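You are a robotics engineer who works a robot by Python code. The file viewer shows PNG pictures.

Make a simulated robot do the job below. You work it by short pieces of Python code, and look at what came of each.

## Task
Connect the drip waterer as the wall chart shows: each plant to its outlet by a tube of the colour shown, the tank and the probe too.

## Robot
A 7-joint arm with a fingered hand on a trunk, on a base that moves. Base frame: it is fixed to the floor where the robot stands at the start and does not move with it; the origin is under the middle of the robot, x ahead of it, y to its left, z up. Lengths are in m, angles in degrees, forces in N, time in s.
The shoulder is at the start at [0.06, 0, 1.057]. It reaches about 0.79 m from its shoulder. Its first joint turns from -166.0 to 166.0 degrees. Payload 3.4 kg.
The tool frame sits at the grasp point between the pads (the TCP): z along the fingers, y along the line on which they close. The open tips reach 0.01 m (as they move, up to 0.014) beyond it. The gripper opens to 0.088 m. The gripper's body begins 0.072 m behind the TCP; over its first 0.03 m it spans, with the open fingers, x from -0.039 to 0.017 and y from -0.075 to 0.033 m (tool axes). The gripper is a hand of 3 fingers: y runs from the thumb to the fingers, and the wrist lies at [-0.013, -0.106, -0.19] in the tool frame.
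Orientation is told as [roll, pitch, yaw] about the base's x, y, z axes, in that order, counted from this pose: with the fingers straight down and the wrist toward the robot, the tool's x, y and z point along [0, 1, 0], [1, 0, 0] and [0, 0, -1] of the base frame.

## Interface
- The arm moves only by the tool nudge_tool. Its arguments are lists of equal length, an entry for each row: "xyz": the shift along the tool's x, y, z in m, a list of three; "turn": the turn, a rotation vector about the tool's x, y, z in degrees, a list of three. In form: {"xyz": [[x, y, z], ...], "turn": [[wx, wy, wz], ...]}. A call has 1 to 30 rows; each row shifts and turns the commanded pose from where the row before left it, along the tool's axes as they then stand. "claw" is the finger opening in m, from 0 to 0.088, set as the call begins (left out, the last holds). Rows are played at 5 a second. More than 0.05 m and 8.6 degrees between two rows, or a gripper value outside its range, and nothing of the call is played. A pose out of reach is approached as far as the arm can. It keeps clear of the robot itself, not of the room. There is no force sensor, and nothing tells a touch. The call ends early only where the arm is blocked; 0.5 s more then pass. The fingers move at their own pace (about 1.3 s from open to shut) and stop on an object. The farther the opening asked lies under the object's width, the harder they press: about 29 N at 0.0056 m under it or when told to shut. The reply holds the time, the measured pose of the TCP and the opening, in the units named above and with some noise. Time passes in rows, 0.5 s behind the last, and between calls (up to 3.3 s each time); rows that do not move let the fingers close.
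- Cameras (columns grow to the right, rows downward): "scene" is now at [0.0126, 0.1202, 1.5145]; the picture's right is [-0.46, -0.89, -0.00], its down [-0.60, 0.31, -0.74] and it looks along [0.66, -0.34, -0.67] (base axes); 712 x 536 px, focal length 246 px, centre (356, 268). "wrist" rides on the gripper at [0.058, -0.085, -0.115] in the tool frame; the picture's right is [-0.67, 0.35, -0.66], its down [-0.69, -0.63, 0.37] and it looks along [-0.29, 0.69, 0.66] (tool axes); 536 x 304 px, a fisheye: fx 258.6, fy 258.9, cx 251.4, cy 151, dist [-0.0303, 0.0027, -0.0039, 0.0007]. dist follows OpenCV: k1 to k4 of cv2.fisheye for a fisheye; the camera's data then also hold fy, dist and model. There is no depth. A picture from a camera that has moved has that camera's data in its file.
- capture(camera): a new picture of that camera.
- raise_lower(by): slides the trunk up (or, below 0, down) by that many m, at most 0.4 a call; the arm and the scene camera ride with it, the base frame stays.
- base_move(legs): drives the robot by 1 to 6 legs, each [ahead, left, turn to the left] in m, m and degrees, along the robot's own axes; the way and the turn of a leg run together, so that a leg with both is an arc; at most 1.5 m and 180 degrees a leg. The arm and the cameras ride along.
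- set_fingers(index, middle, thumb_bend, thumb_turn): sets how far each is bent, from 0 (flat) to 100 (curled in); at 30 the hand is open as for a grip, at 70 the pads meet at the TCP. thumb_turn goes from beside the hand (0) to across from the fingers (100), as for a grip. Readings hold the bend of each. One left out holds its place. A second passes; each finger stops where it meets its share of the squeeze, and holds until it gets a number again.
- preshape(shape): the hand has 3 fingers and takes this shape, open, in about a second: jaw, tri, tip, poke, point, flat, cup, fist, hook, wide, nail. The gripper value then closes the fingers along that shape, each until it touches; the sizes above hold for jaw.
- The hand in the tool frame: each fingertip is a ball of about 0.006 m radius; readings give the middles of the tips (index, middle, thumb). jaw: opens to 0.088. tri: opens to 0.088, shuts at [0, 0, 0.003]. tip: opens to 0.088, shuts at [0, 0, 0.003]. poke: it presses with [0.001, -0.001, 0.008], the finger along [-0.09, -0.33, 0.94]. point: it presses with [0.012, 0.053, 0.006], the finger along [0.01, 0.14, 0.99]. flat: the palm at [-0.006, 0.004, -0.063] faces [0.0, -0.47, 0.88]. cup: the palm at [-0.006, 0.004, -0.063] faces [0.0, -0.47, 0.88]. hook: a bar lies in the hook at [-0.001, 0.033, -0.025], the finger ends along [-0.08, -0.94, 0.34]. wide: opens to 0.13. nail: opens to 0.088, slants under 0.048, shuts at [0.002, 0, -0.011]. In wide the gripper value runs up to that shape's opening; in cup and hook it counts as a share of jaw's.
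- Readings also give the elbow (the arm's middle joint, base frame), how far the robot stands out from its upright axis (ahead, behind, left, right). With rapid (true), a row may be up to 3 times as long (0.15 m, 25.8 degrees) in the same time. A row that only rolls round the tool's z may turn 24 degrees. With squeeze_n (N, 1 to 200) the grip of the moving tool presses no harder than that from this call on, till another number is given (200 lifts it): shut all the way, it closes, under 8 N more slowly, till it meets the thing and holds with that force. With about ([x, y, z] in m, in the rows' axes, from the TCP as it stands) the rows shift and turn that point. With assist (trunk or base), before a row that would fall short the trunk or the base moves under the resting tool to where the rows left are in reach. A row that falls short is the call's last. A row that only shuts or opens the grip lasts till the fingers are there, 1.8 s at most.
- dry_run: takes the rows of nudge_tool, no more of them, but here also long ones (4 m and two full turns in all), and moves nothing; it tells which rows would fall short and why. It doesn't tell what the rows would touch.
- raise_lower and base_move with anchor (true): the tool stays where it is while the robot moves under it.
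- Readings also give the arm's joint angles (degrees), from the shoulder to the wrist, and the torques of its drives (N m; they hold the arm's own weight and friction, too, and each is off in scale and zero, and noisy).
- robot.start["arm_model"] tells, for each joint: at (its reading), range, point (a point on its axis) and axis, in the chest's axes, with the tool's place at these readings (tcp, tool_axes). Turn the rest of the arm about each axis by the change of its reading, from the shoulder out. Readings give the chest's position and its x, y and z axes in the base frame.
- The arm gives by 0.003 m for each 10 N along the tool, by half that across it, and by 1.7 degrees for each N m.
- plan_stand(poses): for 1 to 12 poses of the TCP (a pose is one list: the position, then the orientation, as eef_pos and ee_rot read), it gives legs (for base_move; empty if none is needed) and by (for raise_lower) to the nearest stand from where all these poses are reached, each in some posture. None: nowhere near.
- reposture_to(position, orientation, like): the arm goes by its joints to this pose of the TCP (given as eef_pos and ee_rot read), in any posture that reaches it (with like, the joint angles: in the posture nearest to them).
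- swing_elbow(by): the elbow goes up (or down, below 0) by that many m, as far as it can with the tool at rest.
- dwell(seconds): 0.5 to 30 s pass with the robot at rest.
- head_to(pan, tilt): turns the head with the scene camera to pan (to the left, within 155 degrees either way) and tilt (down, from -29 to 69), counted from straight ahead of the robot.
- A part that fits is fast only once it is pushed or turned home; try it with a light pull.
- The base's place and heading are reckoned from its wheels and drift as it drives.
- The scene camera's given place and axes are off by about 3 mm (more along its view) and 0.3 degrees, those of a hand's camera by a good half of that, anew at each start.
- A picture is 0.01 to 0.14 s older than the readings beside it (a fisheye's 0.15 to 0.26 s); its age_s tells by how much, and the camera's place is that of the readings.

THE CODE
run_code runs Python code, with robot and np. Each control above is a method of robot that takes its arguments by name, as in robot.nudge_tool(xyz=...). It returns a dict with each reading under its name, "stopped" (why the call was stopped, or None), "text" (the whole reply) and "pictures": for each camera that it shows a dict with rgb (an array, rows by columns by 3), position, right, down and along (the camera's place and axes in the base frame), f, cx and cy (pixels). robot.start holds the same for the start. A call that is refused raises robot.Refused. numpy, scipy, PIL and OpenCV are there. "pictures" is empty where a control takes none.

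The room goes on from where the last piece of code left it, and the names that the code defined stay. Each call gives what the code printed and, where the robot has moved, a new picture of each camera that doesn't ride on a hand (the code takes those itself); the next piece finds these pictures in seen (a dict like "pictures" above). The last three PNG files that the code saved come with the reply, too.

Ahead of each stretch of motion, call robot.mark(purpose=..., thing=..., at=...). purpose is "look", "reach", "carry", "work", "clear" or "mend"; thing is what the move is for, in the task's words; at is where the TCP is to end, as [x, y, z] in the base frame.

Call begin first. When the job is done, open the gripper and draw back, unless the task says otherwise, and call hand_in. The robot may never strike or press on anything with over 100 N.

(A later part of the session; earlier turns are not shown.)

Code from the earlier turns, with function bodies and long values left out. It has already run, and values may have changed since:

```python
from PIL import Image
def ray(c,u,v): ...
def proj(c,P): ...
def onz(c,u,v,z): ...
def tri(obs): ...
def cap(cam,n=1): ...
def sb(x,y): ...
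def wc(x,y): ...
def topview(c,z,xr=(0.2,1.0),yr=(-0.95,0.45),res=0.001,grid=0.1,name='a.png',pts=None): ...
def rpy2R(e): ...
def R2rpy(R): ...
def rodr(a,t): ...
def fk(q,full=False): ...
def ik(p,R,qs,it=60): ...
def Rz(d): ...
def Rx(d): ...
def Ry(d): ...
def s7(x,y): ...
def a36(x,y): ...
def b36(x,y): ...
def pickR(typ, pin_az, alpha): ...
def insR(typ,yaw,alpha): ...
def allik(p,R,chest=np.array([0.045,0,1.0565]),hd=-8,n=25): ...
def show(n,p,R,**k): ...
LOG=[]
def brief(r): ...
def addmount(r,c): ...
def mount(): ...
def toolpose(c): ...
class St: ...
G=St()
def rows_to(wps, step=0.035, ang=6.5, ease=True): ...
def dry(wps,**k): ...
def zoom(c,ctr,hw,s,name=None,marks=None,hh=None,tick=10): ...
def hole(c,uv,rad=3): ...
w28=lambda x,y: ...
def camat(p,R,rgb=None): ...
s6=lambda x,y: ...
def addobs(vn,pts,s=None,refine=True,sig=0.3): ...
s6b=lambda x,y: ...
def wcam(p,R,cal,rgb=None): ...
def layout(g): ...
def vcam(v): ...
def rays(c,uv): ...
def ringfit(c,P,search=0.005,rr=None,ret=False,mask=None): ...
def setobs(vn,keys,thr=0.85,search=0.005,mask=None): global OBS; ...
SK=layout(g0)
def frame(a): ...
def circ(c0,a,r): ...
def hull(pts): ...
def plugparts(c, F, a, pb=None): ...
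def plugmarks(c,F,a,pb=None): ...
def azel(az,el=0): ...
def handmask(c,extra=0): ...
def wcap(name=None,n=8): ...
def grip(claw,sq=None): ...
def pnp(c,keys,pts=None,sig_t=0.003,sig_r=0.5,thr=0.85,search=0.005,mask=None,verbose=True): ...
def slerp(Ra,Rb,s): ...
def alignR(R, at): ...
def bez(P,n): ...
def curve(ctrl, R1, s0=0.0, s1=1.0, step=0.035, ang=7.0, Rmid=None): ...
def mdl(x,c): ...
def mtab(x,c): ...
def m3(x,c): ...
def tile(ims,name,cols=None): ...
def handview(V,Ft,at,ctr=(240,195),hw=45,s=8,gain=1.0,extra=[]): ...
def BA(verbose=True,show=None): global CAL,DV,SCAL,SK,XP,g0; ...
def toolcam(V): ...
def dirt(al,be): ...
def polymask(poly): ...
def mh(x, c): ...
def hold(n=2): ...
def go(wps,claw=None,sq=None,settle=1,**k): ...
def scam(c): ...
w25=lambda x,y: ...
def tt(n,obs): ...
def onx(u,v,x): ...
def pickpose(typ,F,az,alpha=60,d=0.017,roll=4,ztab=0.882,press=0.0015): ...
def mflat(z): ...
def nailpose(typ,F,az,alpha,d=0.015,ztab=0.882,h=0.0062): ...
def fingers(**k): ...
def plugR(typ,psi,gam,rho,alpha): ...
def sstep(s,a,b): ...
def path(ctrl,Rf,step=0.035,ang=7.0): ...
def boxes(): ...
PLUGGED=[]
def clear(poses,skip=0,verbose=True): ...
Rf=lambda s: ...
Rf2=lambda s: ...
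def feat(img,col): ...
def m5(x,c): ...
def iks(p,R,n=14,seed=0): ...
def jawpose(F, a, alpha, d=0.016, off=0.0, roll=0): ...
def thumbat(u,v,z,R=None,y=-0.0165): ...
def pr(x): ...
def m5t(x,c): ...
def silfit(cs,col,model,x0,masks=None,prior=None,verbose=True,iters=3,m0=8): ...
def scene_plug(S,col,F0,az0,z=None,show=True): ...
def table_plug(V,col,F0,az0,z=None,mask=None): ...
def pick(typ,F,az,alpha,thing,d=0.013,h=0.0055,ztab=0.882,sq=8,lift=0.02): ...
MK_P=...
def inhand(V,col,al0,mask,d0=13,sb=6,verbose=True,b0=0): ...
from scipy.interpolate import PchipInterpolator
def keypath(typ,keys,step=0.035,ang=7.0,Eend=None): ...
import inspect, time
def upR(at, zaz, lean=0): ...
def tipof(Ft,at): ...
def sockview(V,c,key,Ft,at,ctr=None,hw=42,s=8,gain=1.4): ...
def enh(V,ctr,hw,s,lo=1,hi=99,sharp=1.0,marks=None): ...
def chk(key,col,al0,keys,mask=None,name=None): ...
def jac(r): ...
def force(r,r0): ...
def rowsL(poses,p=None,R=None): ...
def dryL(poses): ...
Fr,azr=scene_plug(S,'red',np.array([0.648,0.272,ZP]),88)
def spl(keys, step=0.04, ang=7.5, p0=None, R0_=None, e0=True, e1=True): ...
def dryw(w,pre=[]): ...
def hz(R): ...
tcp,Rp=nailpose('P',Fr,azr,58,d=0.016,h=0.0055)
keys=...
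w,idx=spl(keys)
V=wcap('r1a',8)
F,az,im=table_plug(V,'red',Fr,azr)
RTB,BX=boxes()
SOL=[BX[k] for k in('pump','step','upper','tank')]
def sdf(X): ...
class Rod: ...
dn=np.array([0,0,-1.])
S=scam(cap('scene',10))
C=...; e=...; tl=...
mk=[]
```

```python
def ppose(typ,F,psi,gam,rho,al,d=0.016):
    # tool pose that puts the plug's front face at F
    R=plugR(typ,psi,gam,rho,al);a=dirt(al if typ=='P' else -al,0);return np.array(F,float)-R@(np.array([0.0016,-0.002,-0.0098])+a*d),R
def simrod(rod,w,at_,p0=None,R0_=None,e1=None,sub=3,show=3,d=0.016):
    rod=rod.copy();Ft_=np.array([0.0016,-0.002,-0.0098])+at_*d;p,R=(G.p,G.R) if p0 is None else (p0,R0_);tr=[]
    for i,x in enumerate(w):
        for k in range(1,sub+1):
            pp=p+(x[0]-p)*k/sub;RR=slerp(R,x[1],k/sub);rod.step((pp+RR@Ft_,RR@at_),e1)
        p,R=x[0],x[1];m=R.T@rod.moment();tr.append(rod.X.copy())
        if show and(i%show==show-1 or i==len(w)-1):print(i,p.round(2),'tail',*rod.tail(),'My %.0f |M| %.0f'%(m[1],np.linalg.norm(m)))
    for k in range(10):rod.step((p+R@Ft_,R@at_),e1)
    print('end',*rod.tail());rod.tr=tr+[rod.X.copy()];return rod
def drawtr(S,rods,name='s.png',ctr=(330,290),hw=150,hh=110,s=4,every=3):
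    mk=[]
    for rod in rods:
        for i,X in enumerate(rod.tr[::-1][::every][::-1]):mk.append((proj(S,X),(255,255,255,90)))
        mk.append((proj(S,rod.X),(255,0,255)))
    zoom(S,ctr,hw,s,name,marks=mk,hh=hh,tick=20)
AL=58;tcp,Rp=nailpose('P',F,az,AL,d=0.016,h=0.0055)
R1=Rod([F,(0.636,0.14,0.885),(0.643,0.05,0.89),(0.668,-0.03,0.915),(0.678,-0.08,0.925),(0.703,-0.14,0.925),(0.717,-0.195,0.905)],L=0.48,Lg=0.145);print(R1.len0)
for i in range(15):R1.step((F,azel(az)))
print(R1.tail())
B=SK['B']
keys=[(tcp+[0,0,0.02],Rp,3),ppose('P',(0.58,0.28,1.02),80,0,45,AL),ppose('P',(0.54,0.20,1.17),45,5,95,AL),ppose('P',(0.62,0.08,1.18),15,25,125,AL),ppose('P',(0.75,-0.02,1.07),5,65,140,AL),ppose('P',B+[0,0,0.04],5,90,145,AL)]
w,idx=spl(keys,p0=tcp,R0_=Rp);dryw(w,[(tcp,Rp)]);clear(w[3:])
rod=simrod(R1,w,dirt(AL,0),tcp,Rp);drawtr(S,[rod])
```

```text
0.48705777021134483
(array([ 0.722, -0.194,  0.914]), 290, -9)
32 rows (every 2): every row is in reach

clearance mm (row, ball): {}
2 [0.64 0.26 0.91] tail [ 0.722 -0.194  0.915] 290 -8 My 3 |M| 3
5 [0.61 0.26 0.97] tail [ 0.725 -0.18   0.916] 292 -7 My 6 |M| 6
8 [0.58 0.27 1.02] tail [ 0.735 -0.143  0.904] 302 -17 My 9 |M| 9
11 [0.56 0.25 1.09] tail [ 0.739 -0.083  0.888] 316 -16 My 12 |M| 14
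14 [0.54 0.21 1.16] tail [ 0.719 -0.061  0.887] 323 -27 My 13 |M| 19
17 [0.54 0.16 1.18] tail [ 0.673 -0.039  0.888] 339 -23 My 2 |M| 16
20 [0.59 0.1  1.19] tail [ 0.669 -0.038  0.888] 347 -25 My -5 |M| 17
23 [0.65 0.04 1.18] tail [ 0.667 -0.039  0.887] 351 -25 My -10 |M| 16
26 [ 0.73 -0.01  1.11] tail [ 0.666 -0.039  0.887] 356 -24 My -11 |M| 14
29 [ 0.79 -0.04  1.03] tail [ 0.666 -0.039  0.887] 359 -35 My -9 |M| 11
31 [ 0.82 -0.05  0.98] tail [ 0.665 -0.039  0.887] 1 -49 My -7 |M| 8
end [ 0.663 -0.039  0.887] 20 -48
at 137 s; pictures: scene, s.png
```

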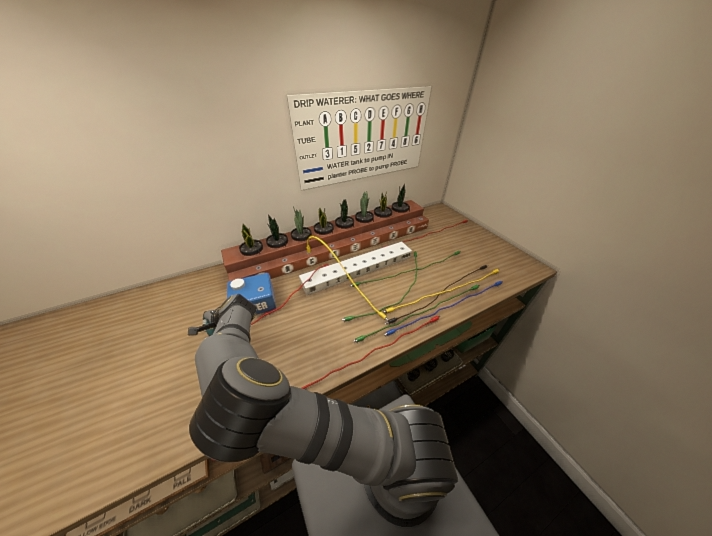

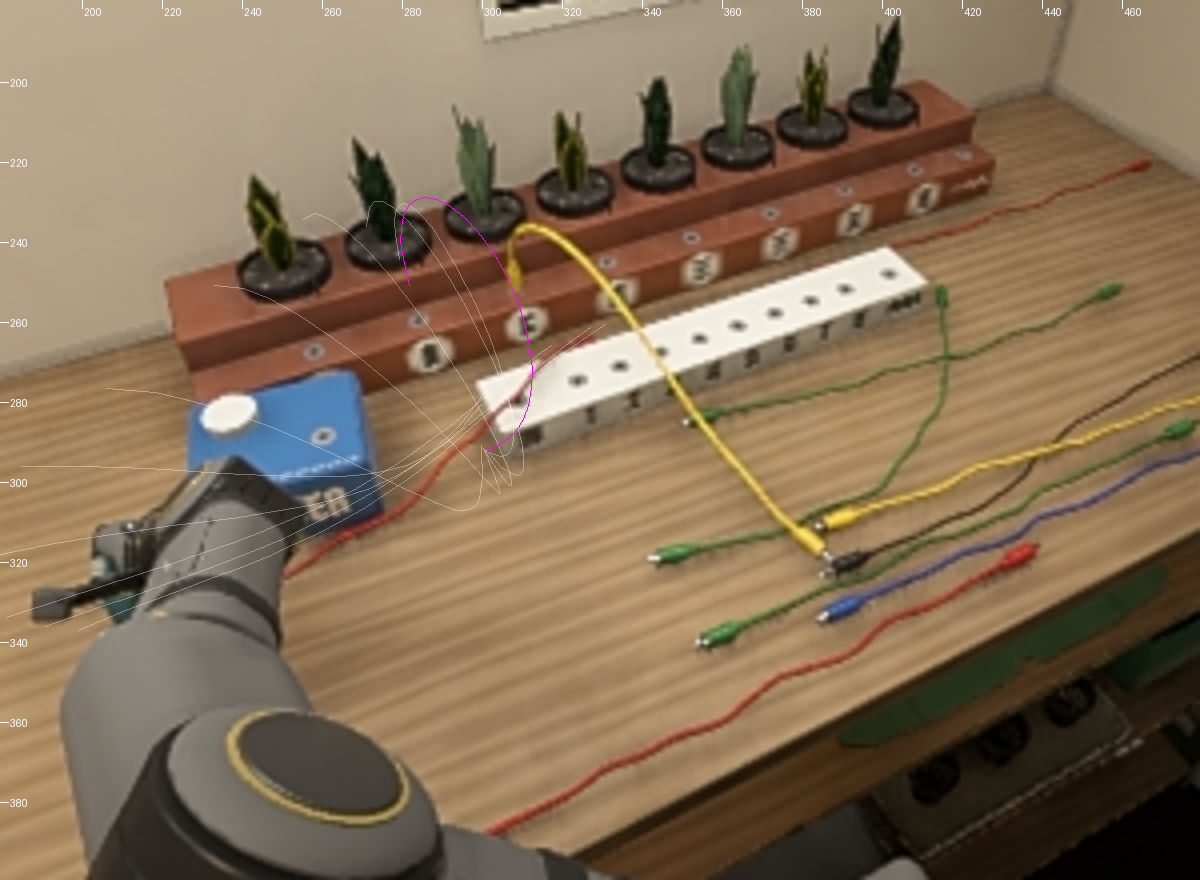

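```python
keys=[(tcp+[0,0,0.02],Rp,3),ppose('P',(0.59,0.27,1.02),80,5,50,AL),ppose('P',(0.56,0.18,1.20),55,25,95,AL),ppose('P',(0.57,0.08,1.25),25,40,120,AL),ppose('P',(0.62,0.02,1.19),12,50,130,AL),ppose('P',(0.74,-0.025,1.08),6,70,138,AL),ppose('P',B+[0,0,0.04],5,90,145,AL)]
w,idx=spl(keys,p0=tcp,R0_=Rp);dryw(w,[(tcp,Rp)]);clear(w[3:])
rod=simrod(R1,w,dirt(AL,0),tcp,Rp,show=2);drawtr(S,[rod]);print(idx)
```

```text
31 rows (every 2): every row is in reach

clearance mm (row, ball): {}
1 [0.65 0.26 0.9 ] tail [ 0.722 -0.194  0.914] 290 -9 My 2 |M| 2
3 [0.64 0.26 0.93] tail [ 0.722 -0.195  0.915] 290 -8 My 3 |M| 4
5 [0.62 0.26 0.96] tail [ 0.722 -0.191  0.916] 290 -7 My 6 |M| 6
7 [0.61 0.26 0.99] tail [ 0.727 -0.178  0.91 ] 294 -12 My 7 |M| 7
9 [0.59 0.25 1.03] tail [ 0.733 -0.154  0.901] 300 -20 My 9 |M| 10
11 [0.58 0.24 1.09] tail [ 0.739 -0.118  0.888] 309 -32 My 12 |M| 14
13 [0.57 0.2  1.16] tail [ 0.737 -0.076  0.888] 320 -36 My 12 |M| 19
15 [0.56 0.17 1.21] tail [ 0.673 -0.043  0.888] 336 -45 My 5 |M| 19
17 [0.56 0.13 1.24] tail [ 0.578 -0.034  0.888] 340 -61 My -1 |M| 20
19 [0.57 0.08 1.26] tail [ 0.444 -0.009  0.889] 282 -86 My -9 |M| 22
21 [0.6  0.03 1.22] tail [ 0.417 -0.001  0.888] 104 -88 My -12 |M| 19
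23 [ 0.65 -0.    1.17] tail [ 0.417 -0.001  0.887] 128 -83 My -11 |M| 15
25 [ 0.71 -0.02  1.12] tail [ 0.415 -0.001  0.887] 160 -66 My -12 |M| 15
27 [ 0.77 -0.04  1.07] tail [ 0.414 -0.001  0.888] 168 -45 My -14 |M| 16
29 [ 0.81 -0.05  1.  ] tail [ 0.419 -0.002  0.888] 173 -27 My -17 |M| 19
30 [ 0.82 -0.05  0.98] tail [ 0.425 -0.003  0.888] 173 -24 My -17 |M| 19
end [ 0.428 -0.003  0.888] 173 -25
[3, 10, 17, 21, 23, 28, 31]
at 137 s; pictures: scene, s.png
```

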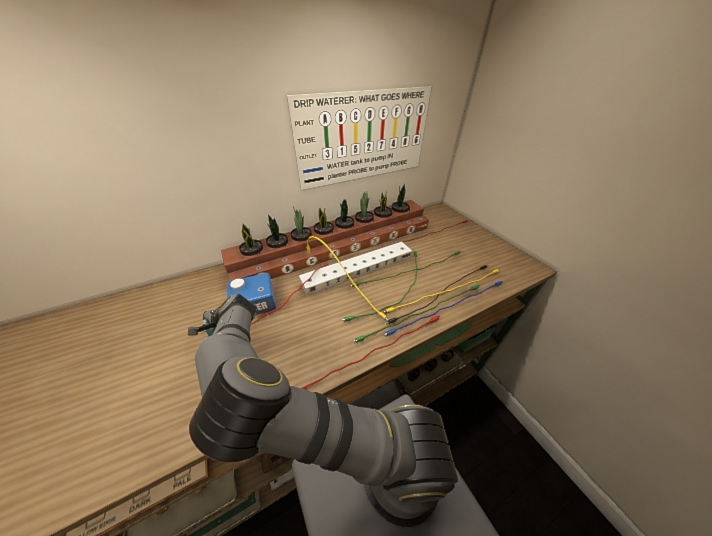

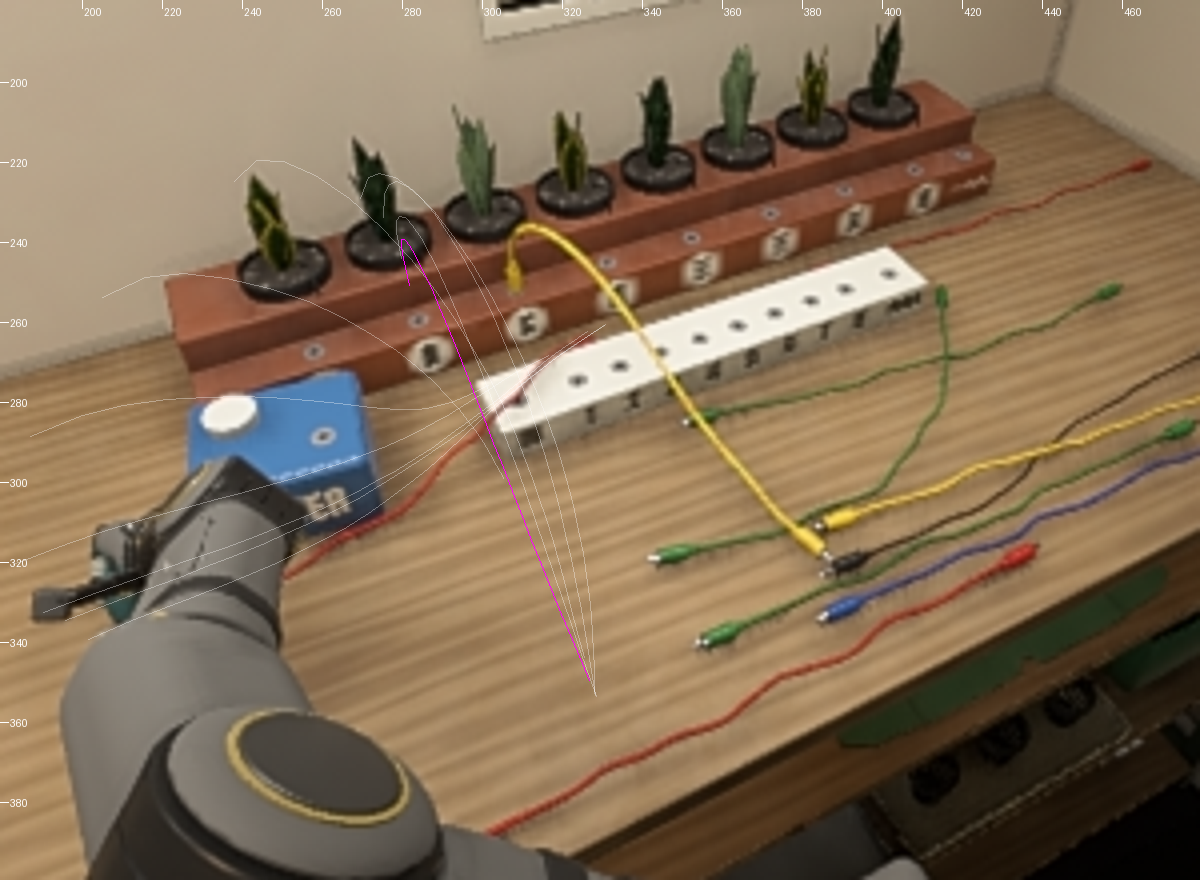

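```python
keys=[(tcp+[0,0,0.02],Rp,3),ppose('P',(0.59,0.27,1.03),80,3,68,AL),ppose('P',(0.56,0.18,1.19),58,22,108,AL),ppose('P',(0.57,0.08,1.25),28,40,120,AL),ppose('P',(0.62,0.02,1.19),14,50,128,AL),ppose('P',(0.74,-0.025,1.08),8,70,135,AL),ppose('P',B+[0,0,0.04],7,90,139,AL)]
w,idx=spl(keys,p0=tcp,R0_=Rp);d=dryw(w,[(tcp,Rp)]);clear(w[3:])
rod=simrod(R1,w,dirt(AL,0),tcp,Rp,show=4)
r=pick('P',F,az,AL,'red tube plug',d=0.016)
V=wcap('r1b',4);Ft,at,x=inhand(V,'red',AL,MK_P,d0=16,b0=0,sb=2);ims=[handview(V,Ft,at,s=6,gain=1.3)]
if 0.005<r['finger_gap']<0.012:
    robot.mark(purpose='carry',thing='red tube plug to planter socket B',at=keys[-1][0].tolist())
    r=go(w[:idx[3]],claw=0.0,sq=10,settle=0,ang=8.5)
    V=wcap('r1c',4);Ft,at,x=inhand(V,'red',65,MK_P,d0=16,b0=0,sb=2);ims.append(handview(V,Ft,at,s=6,gain=1.3))
tile(ims,'h.png')
```

```text
33 rows (every 2): every row is in reach

clearance mm (row, ball): {}
3 [0.64 0.26 0.92] tail [ 0.722 -0.195  0.915] 290 -8 My 3 |M| 3
7 [0.62 0.26 0.97] tail [ 0.723 -0.187  0.915] 291 -7 My 6 |M| 6
11 [0.6  0.26 1.03] tail [ 0.731 -0.158  0.902] 299 -19 My 7 |M| 9
15 [0.57 0.21 1.14] tail [ 0.744 -0.094  0.888] 315 -34 My 8 |M| 18
19 [0.56 0.13 1.24] tail [ 0.608 -0.039  0.888] 343 -56 My -3 |M| 20
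23 [0.6  0.03 1.23] tail [ 0.424 -0.01   0.888] 53 -89 My -11 |M| 19
27 [ 0.71 -0.02  1.13] tail [ 0.422 -0.011  0.887] 156 -69 My -11 |M| 15
31 [ 0.81 -0.05  1.  ] tail [ 0.421 -0.011  0.888] 174 -29 My -16 |M| 18
32 [ 0.82 -0.05  0.98] tail [ 0.424 -0.011  0.888] 174 -24 My -16 |M| 19
end [ 0.427 -0.011  0.888] 175 -25
t 138.6 cmd [0.6466 0.2587 0.8774] dev mm [ 0.5 -0.5 -0.9] deg [-0.3  0.  -0.1] gap 0.0265 q [-64  56 -51  94 -67 -36 136] elb [0.27 0.19 1.19] tq [-0.19, -9.13, -3.14, -2.59, -0.17, -0.06, -0.02] chest z 1.0568
t 139.5 gap 0.0135 tips [[0.003, 0.0118, -0.0099], [-0.008, -0.0031, -0.0398], [0.002, -0.0138, -0.0119]] bend [73.0, 93.0, 50.0, 100.0] dev [ 0.3 -0.6 -1.2] tq [-0.26, -9.12, -3.32, -3.28, 0.07, -0.08, -0.01]
fit [  2.54   0.08 -11.7   59.42   3.17  16.28] rms 0.86
mid [  2.2  -1.  -11. ] pin tip [25.1  1.5  1.6]
at 140 s; pictures: scene, h.png
```

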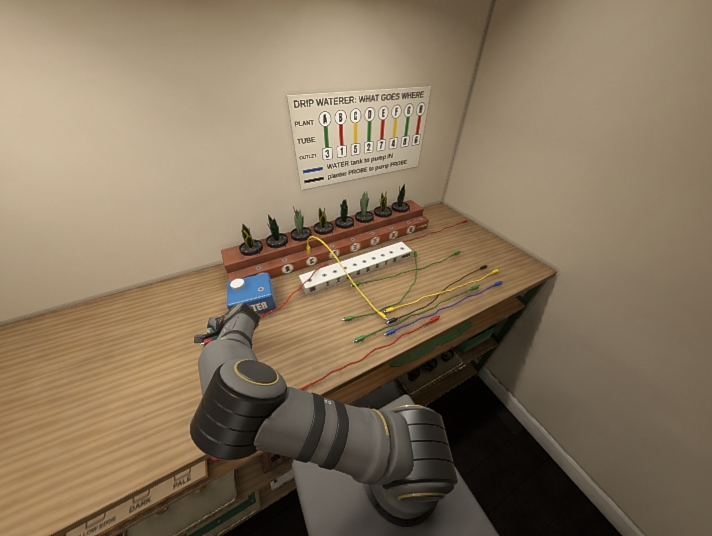

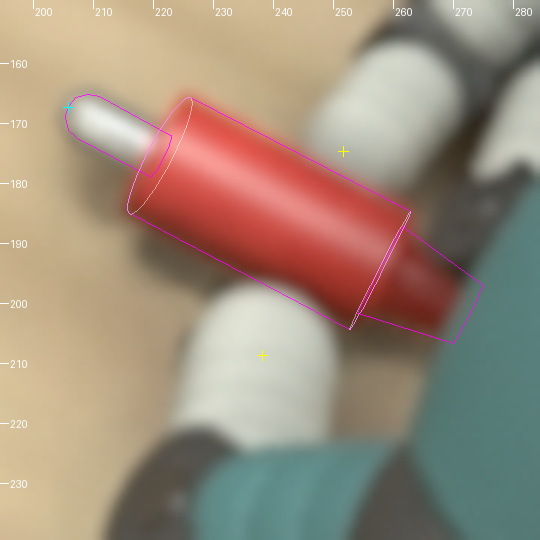

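```python
c_=robot.capture(camera='wrist');print({k:c_[k] for k in c_ if k in('clock','finger_gap','bend','fingertips')})
for l in LOG:
    if 105<l[0]['clock']<113:print(l[0]['clock'],l[0]['finger_gap'],l[0]['bend'],l[1].round(4))
V=wcap('r1b',4);Ft,at,x=inhand(V,'red',AL,MK_P,d0=16,b0=0,sb=2);ims=[handview(V,Ft,at,s=6,gain=1.3)];tile(ims,'h.png')
```

```text
{}
106.2 0.027 [70.0, 93.0, 50.0, 100.0] [0.5414 0.2891 0.9005]
107.5 0.027 [70.0, 93.0, 50.0, 100.0] [0.546  0.3011 0.8773]
108.4 0.0151 [73.0, 93.0, 50.0, 100.0] [0.546  0.3011 0.8773]
109.8 0.0084 [74.0, 98.0, 50.0, 100.0] [0.546  0.3011 0.9013]
112.4 0.0077 [74.0, 100.0, 50.0, 100.0] [0.5786 0.2545 0.9958]
fit [  2.53  -0.01 -11.64  59.11   2.81  16.26] rms 0.86
mid [  2.2  -1.  -11. ] pin tip [25.   1.3  1.8]
at 140 s; pictures: h.png
```

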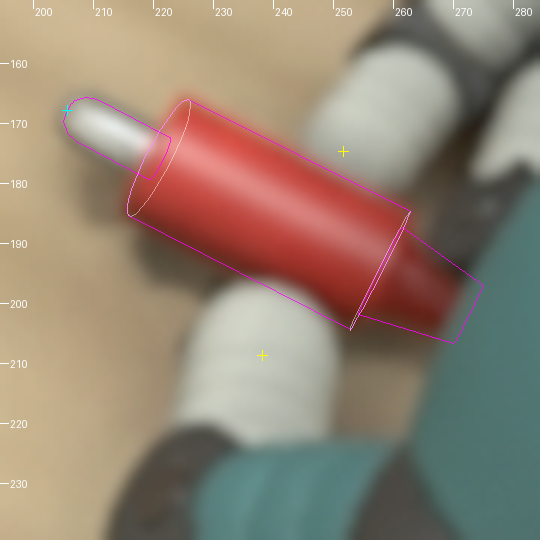

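```python
robot.mark(purpose='carry',thing='red tube plug to planter socket B',at=keys[-1][0].tolist())
r=go([(G.p,None)]+w[:idx[0]],settle=0,ang=8.5)
ims=[]
if 0.005<r['finger_gap']<0.0125:
    r=go(w[idx[0]:idx[3]],claw=0.0,sq=10,settle=0,ang=8.5)
V=wcap('r1c',4);Ft,at,x=inhand(V,'red',65,MK_P,d0=16,b0=0,sb=2);ims.append(handview(V,Ft,at,s=6,gain=1.3))
tile(ims,'h.png')
```

```text
t 141.1 cmd [0.6455 0.2587 0.9107] dev mm [-0.5  0.6 -2.9] deg [ 0.1 -0.1 -0.1] gap 0.0085 q [-67  52 -54  96 -70 -35 138] elb [0.25 0.19 1.2 ] tq [-0.11, -10.69, -4.6, -4.03, 0.46, -0.01, 0.04] chest z 1.056
t 145.8 cmd [0.5752 0.0555 1.2559] dev mm [ 0.5  2.1 -2.9] deg [-0.2 -0.2 -0.2] gap 0.0065 q [ -86   94 -123  134  -11  -61   53] elb [0.2  0.26 1.05] tq [-0.29, -6.6, -5.31, -1.54, 0.92, 0.17, 0.03] chest z 1.055
fit [ 1.58 -1.23 -8.19 77.99  2.74 16.56] rms 0.74
mid [  2.2  -1.6 -11. ] pin tip [27.5  0.  -2.7]
at 146 s; pictures: scene, h.png
```

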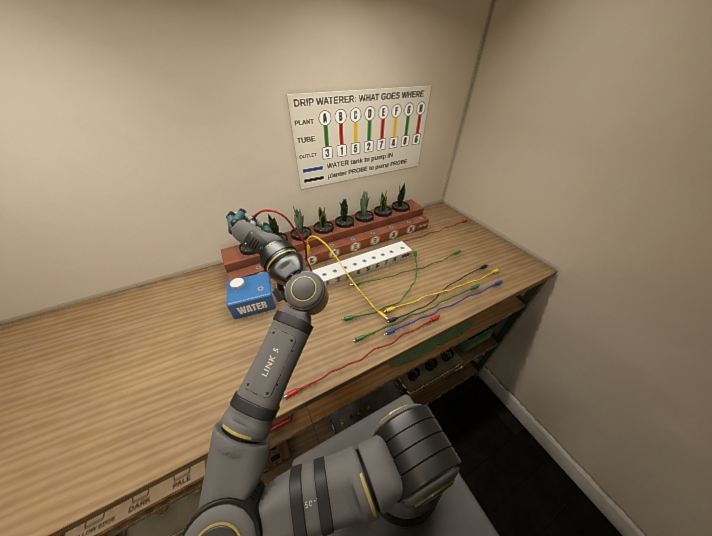

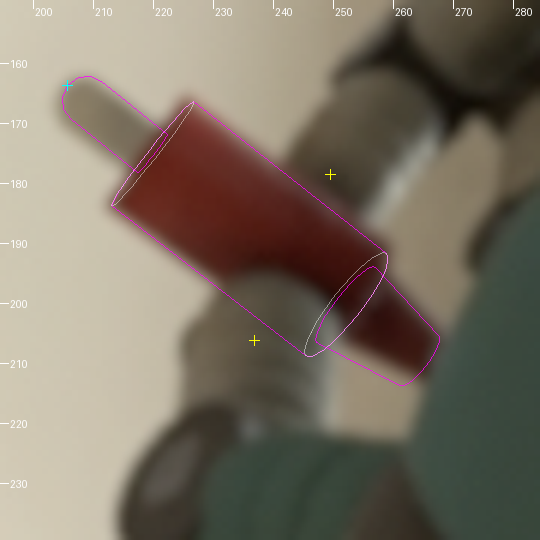

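```python
S=scam(cap('scene',6));V=wcap('r1d',4)
rodb=simrod(R1,w[:idx[3]],dirt(75,0),tcp,Rp,show=0)
zoom(S,(300,280),90,5,'s.png',marks=[(proj(S,rodb.X),(255,255,255,150))])
Image.fromarray(V['rgb']).resize((1072,608),Image.BICUBIC).save('w.png')
```

```text
end [ 0.45  -0.064  0.902] 227 -86
at 150 s; pictures: s.png, w.png
```

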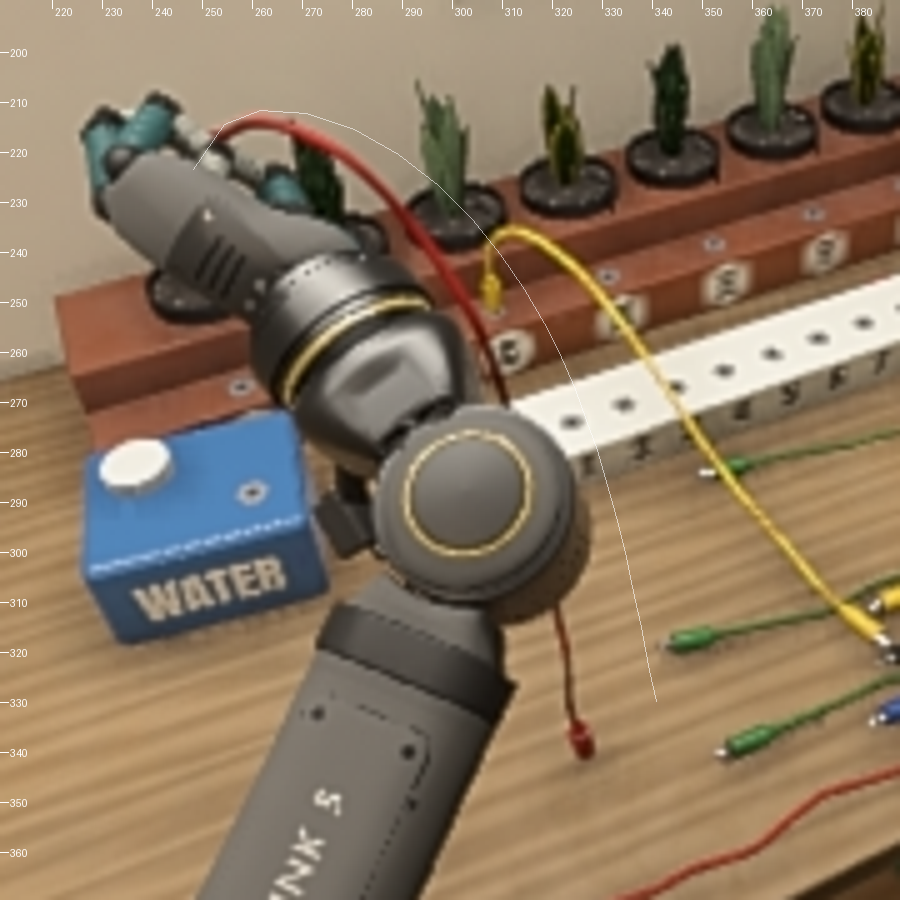

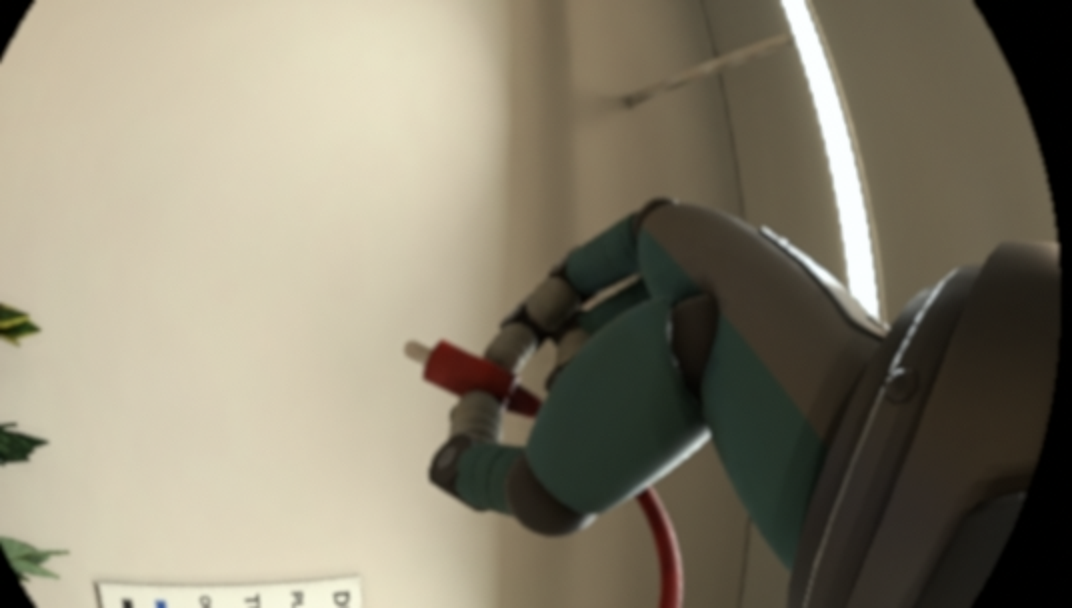

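```python
Ft,at,x=inhand(V,'red',65,MK_P,d0=16,b0=0,sb=2);ims=[handview(V,Ft,at,s=6,gain=1.3)]
r=go(w[idx[3]:],settle=1,ang=8.5)
V=wcap('r1e',6);Ft,at,x=inhand(V,'red',60,MK_P,d0=16,b0=0,sb=2);ims.append(handview(V,Ft,at,s=6,gain=1.3))
c=pnp(V,['A','B','D']);print('tip-socket',((c['tp']+c['tR']@tipof(Ft,at)-SK['B'])*1e3).round(1),(c['tR']@at).round(2))
tile(ims,'h.png');Image.fromarray(V['rgb']).resize((1072,608),Image.BICUBIC).save('w.png')
```

```text
fit [ 1.02 -1.25 -8.87 61.3   1.64 17.95] rms 0.75
mid [  2.2  -1.6 -11. ] pin tip [25.5 -0.4  4.5]
t 156.4 cmd [ 0.8168 -0.0508  0.9835] dev mm [ 0.4 -2.5 -0.5] deg [-0.1 -0.  -0.3] gap 0.0059 q [ -35   96 -106   66  -29  -56   56] elb [0.36 0.1  1.04] tq [0.35, -13.2, -5.61, 1.29, 0.62, 0.2, 0.08] chest z 1.0588
fit [ 0.99 -1.66 -9.66 47.71 -0.71 18.48] rms 0.73
mid [  2.2  -1.6 -11. ] pin tip [22.  -2.   9.5]
pnp ['A', 'B'] dev mm/deg [ 0.63 -0.95 -0.44 -0.13 -0.    0.01] rms px 0.01
tip-socket [ 5.2 -4.1 28. ] [ 0.14 -0.11 -0.98]
at 157 s; pictures: scene, h.png, w.png
```

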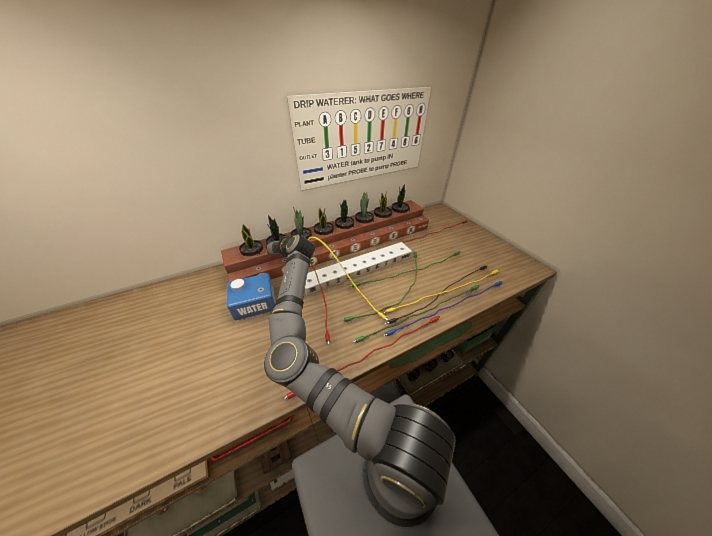

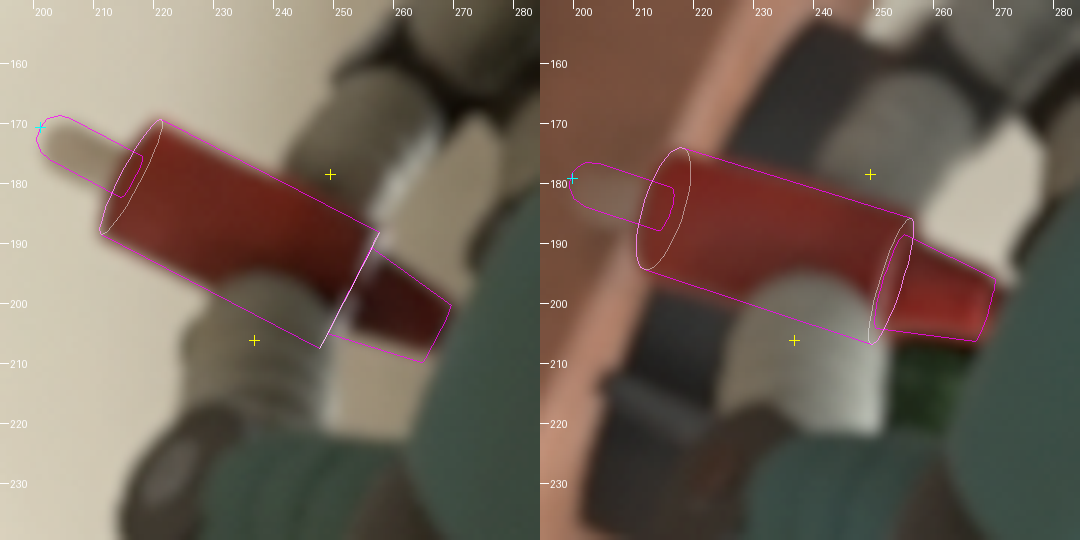

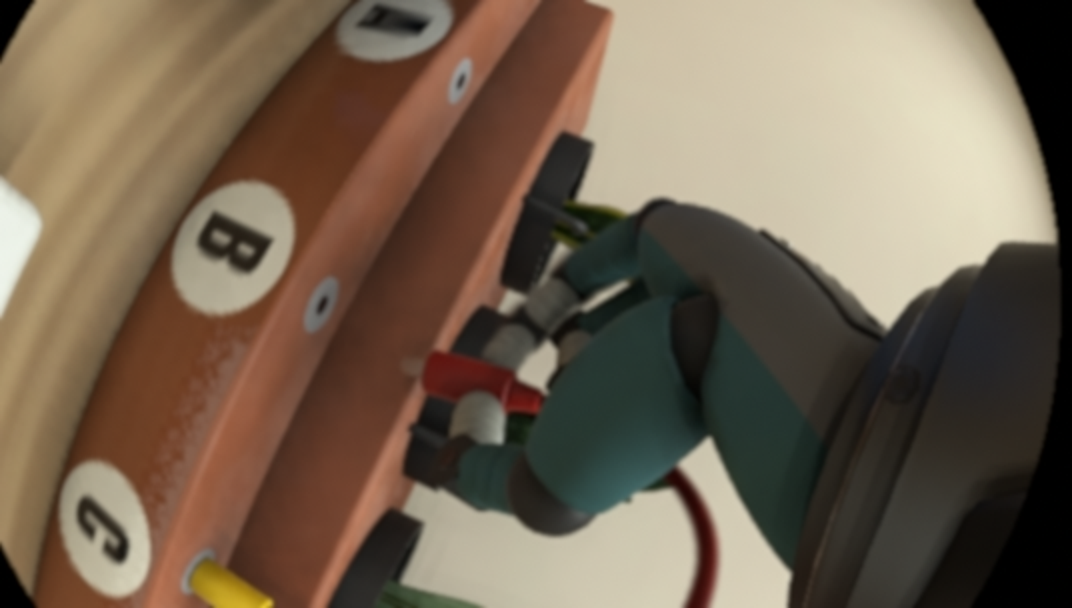

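```python
class H_: pass
H=H_()
def meas(key,col,keys=None,n=4,verbose=True,mask=None):
    V=wcap(None,n);Ft,at,x=inhand(V,col,H.al,MK_P if mask is None else mask,d0=H.d,b0=0,sb=2,verbose=False);H.al=x[3];H.d=x[5]
    near=sorted(SK,key=lambda k:np.linalg.norm(SK[k]-SK[key]))[:4] if keys is None else keys
    c=pnp(V,[k for k in near if k not in PLUGGED],verbose=verbose,search=0.004)
    H.V,H.c,H.Ft,H.at=V,c,Ft,at;H.e=c['tp']+c['tR']@tipof(Ft,at)-SK[key];H.dev=c['tp']-G.p;H.E=c['tR']@G.R.T
    if verbose:print('al %.1f be %.1f d %.1f'%(x[3],x[4],x[5]),'tip-socket',(H.e*1e3).round(1),'pin',(c['tR']@at).round(2))
    H.ims.append(sockview(V,c,key,Ft,at,hw=40,s=6))
def zazof(R):return np.degrees(np.arctan2(R[1,2],R[0,2]))
def hover(key,h=0.007,zaz=None,maxt=62,step=0.02):
    R=upR(H.at,zazof(G.R) if zaz is None else zaz,max(0,abs(H.al)-maxt));p=SK[key]+[0,0,h]-R@tipof(H.Ft,H.at)-H.dev
    mid=p+[0,0,max(0,(G.p[2]-p[2])*0.4)];w,_=spl([(mid,slerp(G.R,R,0.9)),(p,R,1.5)],step=step,ang=6)
    clear(w[-1:]);return go(w,ang=8.5,settle=1)
def mouth(key,depth=0.0035):
    e=H.e;p1=G.p-[e[0],e[1],0]+[0,0,-max(0,e[2]-0.002)];p2=G.p-e+[0,0,-depth];H.r0=G.r
    r=go([(p1,None,0.008),(p2,None,0.003)],settle=1);print('F',force(r,H.r0)[0].round(1));return r
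H.al,H.d,H.ims=48,18.5,[]
meas('B','red')
hover('B')
meas('B','red')
robot.mark(purpose='work',thing='push red plug into planter socket B',at=(G.p+[0,0,-0.017]).tolist())
if np.linalg.norm(H.e[:2])<0.005:
    mouth('B');meas('B','red');H.ims.append(enh(H.V,proj(H.c,SK['B']),24,10))
tile(H.ims,'h.png',2)
```

```text
pnp ['B', 'A'] dev mm/deg [ 0.91 -0.17 -0.08  0.02 -0.03 -0.06] rms px 0.0
al 48.1 be -0.7 d 18.0 tip-socket [ 5.3 -3.3 28.8] pin [ 0.14 -0.11 -0.99]
clearance mm (row, ball): {'upper': (8, 0, 2)}
t 162.4 cmd [ 0.8147 -0.05    0.9607] dev mm [-0.2 -1.2 -0.8] deg [-0.4 -0.2  0.1] gap 0.0059 q [ -31   94 -104   58  -35  -60   64] elb [0.37 0.08 1.05] tq [-0.14, -12.72, -5.1, 1.6, 0.72, 0.18, 0.0] chest z 1.0588
pnp ['B', 'A'] dev mm/deg [ 0.9   0.92  1.56 -0.36  0.03  0.13] rms px 0.02
al 46.0 be -0.1 d 18.2 tip-socket [0.9 0.7 8.5] pin [ 0.04 -0.02 -1.  ]
t 163.9 cmd [ 0.8137 -0.0507  0.9487] dev mm [-0.8 -0.2  0.2] deg [-0.3 -0.3  0. ] gap 0.0066 q [ -31   95 -102   59  -34  -59   63] elb [0.37 0.08 1.05] tq [0.79, -10.92, -4.26, 1.39, -0.23, 0.01, 0.06] chest z 1.0588
F [1.2 1.4 3.3]
pnp ['A'] dev mm/deg [-0.34  0.76  0.36  0.02  0.    0.02] rms px 0.0
al 45.6 be 0.3 d 17.3 tip-socket [-0.7  0.2 -3.7] pin [ 0.05 -0.01 -1.  ]
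at 164 s; pictures: scene, h.png
```

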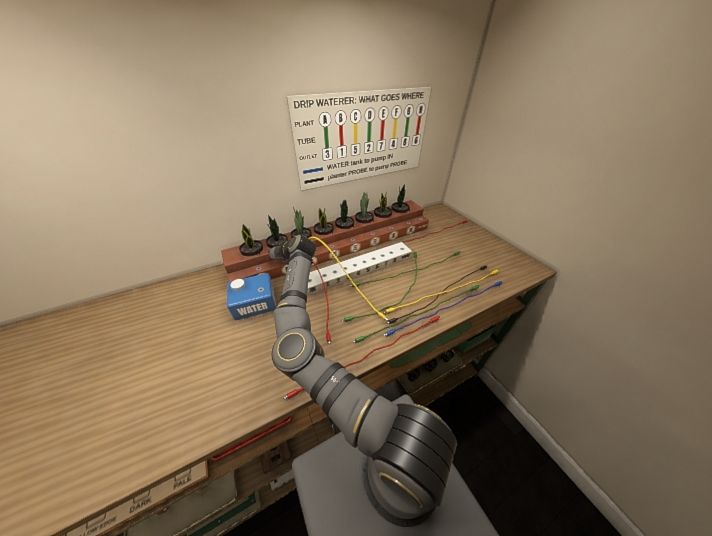

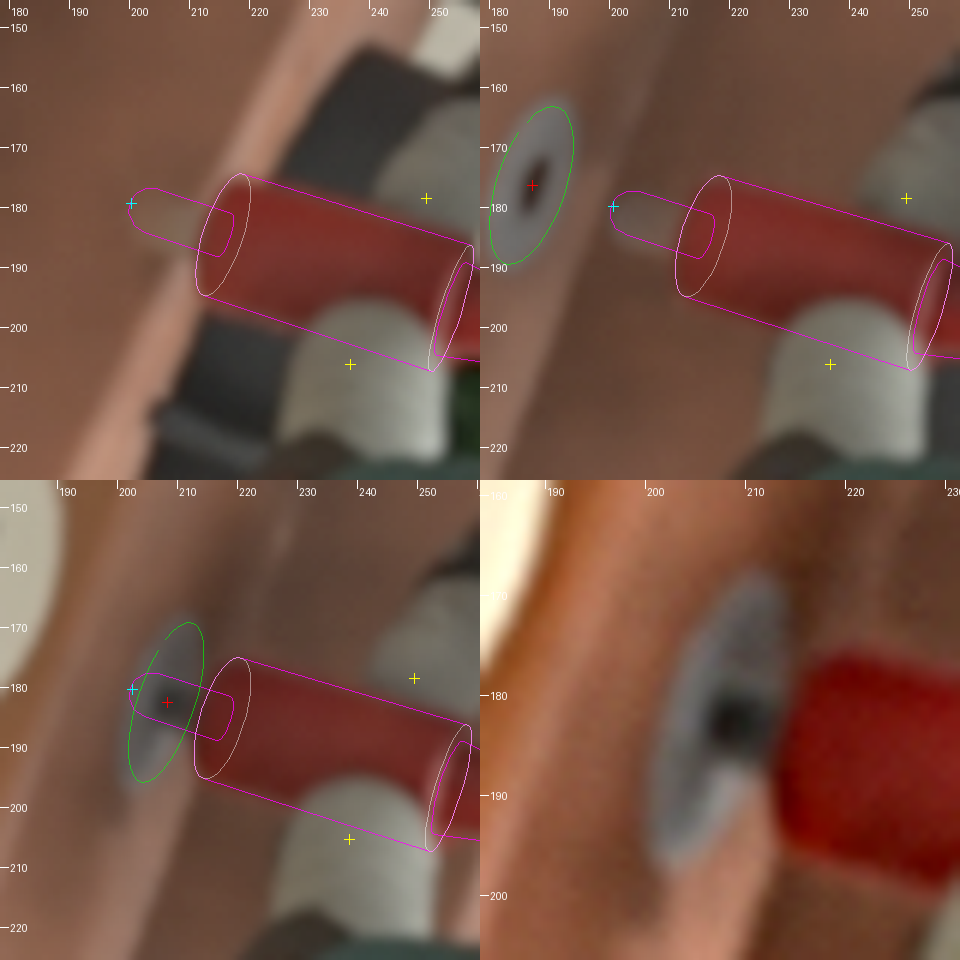

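```python
def push(key,dist=0.014,sq=22):
    r=go([(G.p,None)]*2+[(G.p+[0,0,-dist],None,0.003)],claw=0.0,sq=sq,settle=2);print('F',force(r,H.r0)[0].round(1));return r
H.ims=[]
push('B');meas('B','red');H.ims.append(enh(H.V,proj(H.c,SK['B']),24,10))
tile(H.ims,'h.png',2)
```

```text
t 165.8 cmd [ 0.8137 -0.0507  0.9347] dev mm [-1.2  1.5  8.9] deg [-0.3 -0.6  0. ] gap 0.0066 q [ -32   95 -102   59  -34  -58   62] elb [0.37 0.09 1.04] tq [2.29, -1.12, 1.91, 0.42, -3.19, -1.13, 0.23] chest z 1.0597
F [ 1.1  4.7 21.3]
pnp [] dev mm/deg [0. 0. 0. 0. 0. 0.] rms px None
al 39.8 be 0.0 d 13.0 tip-socket [  1.   -2.  -13.4] pin [ 0.13 -0.07 -0.99]
at 166 s; pictures: scene, h.png
```

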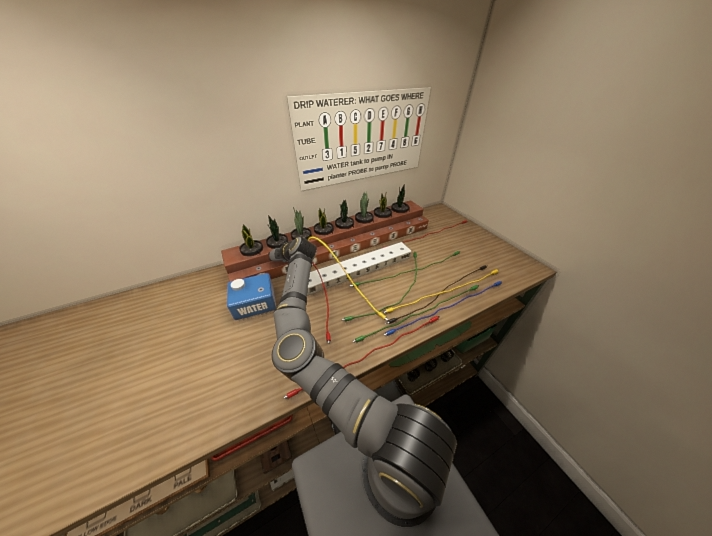

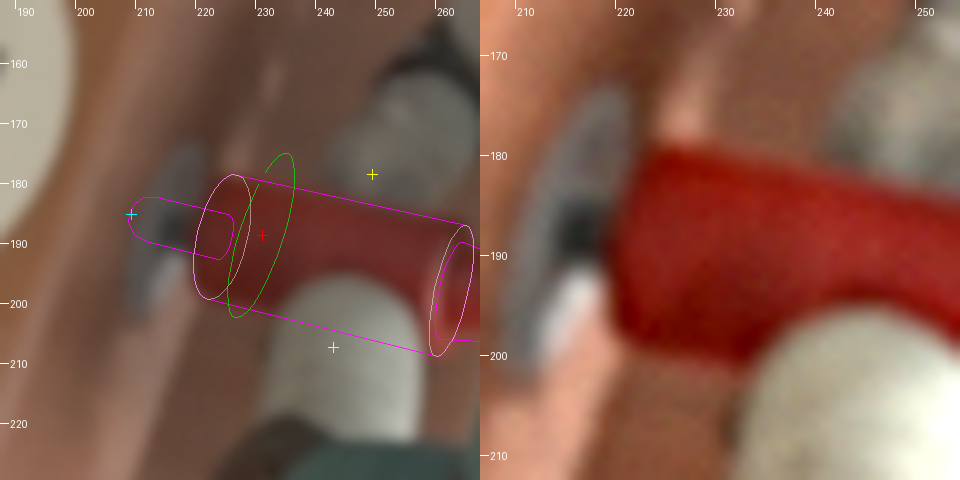

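```python
H.ims=[]
meas('B','red');H.ims.append(enh(H.V,proj(H.V,H.V['tp']+H.V['tR']@H.Ft),24,10))
if H.d>7:
    r=go([(G.p+[0.003,-0.002,0.004],None,0.002)],settle=2);print('F',force(r,H.r0)[0].round(1))
    meas('B','red');H.ims.append(enh(H.V,proj(H.V,H.V['tp']+H.V['tR']@H.Ft),24,10))
tile(H.ims,'h.png',2)
```

```text
pnp [] dev mm/deg [0. 0. 0. 0. 0. 0.] rms px None
al 39.7 be 0.1 d 12.8 tip-socket [  0.8  -1.9 -13.2] pin [ 0.13 -0.07 -0.99]
t 171.5 cmd [ 0.8167 -0.0527  0.9387] dev mm [-1.2  1.1  4.1] deg [-0.2 -0.1  0.1] gap 0.0064 q [ -30   95 -102   58  -34  -58   63] elb [0.37 0.08 1.04] tq [2.86, -7.55, -2.18, 1.45, -1.33, -0.01, 0.03] chest z 1.0585
F [-0.8  4.3  9.9]
pnp [] dev mm/deg [0. 0. 0. 0. 0. 0.] rms px None
al 45.4 be 0.8 d 12.5 tip-socket [ 2.  -2.3 -9.4] pin [ 0.05 -0.01 -1.  ]
at 172 s; pictures: scene, h.png
```

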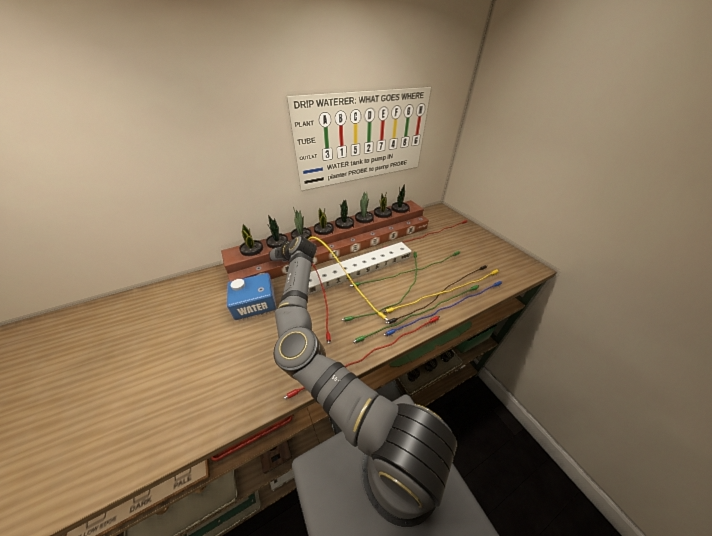

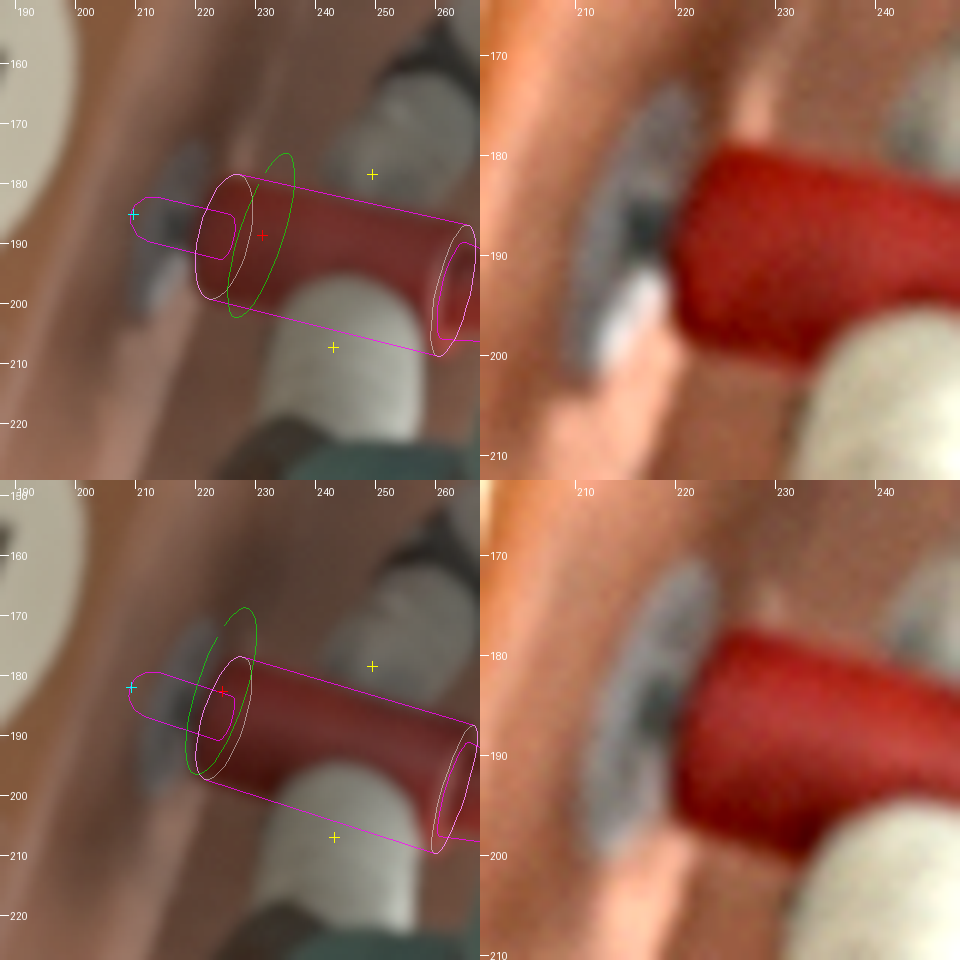

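```python
H.ims=[]
r=go([(G.p+[0.0012,0.002,-0.001],None,0.0015)],settle=2);print('F',force(r,H.r0)[0].round(1))
meas('B','red');H.ims.append(enh(H.V,proj(H.V,H.V['tp']+H.V['tR']@H.Ft),24,10))
tile(H.ims,'h.png',2)
```

```text
t 172.4 cmd [ 0.8179 -0.0507  0.9377] dev mm [-1.8 -0.8  3.2] deg [-0.3 -0.2 -0.1] gap 0.0062 q [ -30   95 -102   57  -34  -57   63] elb [0.37 0.08 1.05] tq [0.14, -7.81, -2.22, 0.2, -0.58, -0.26, 0.09] chest z 1.0586
F [-3.2  1.1  9.6]
pnp [] dev mm/deg [0. 0. 0. 0. 0. 0.] rms px None
al 48.7 be 1.8 d 12.4 tip-socket [  2.4   0.8 -10.3] pin [ 0.02  0.04 -1.  ]
at 172 s; pictures: scene, h.png
```

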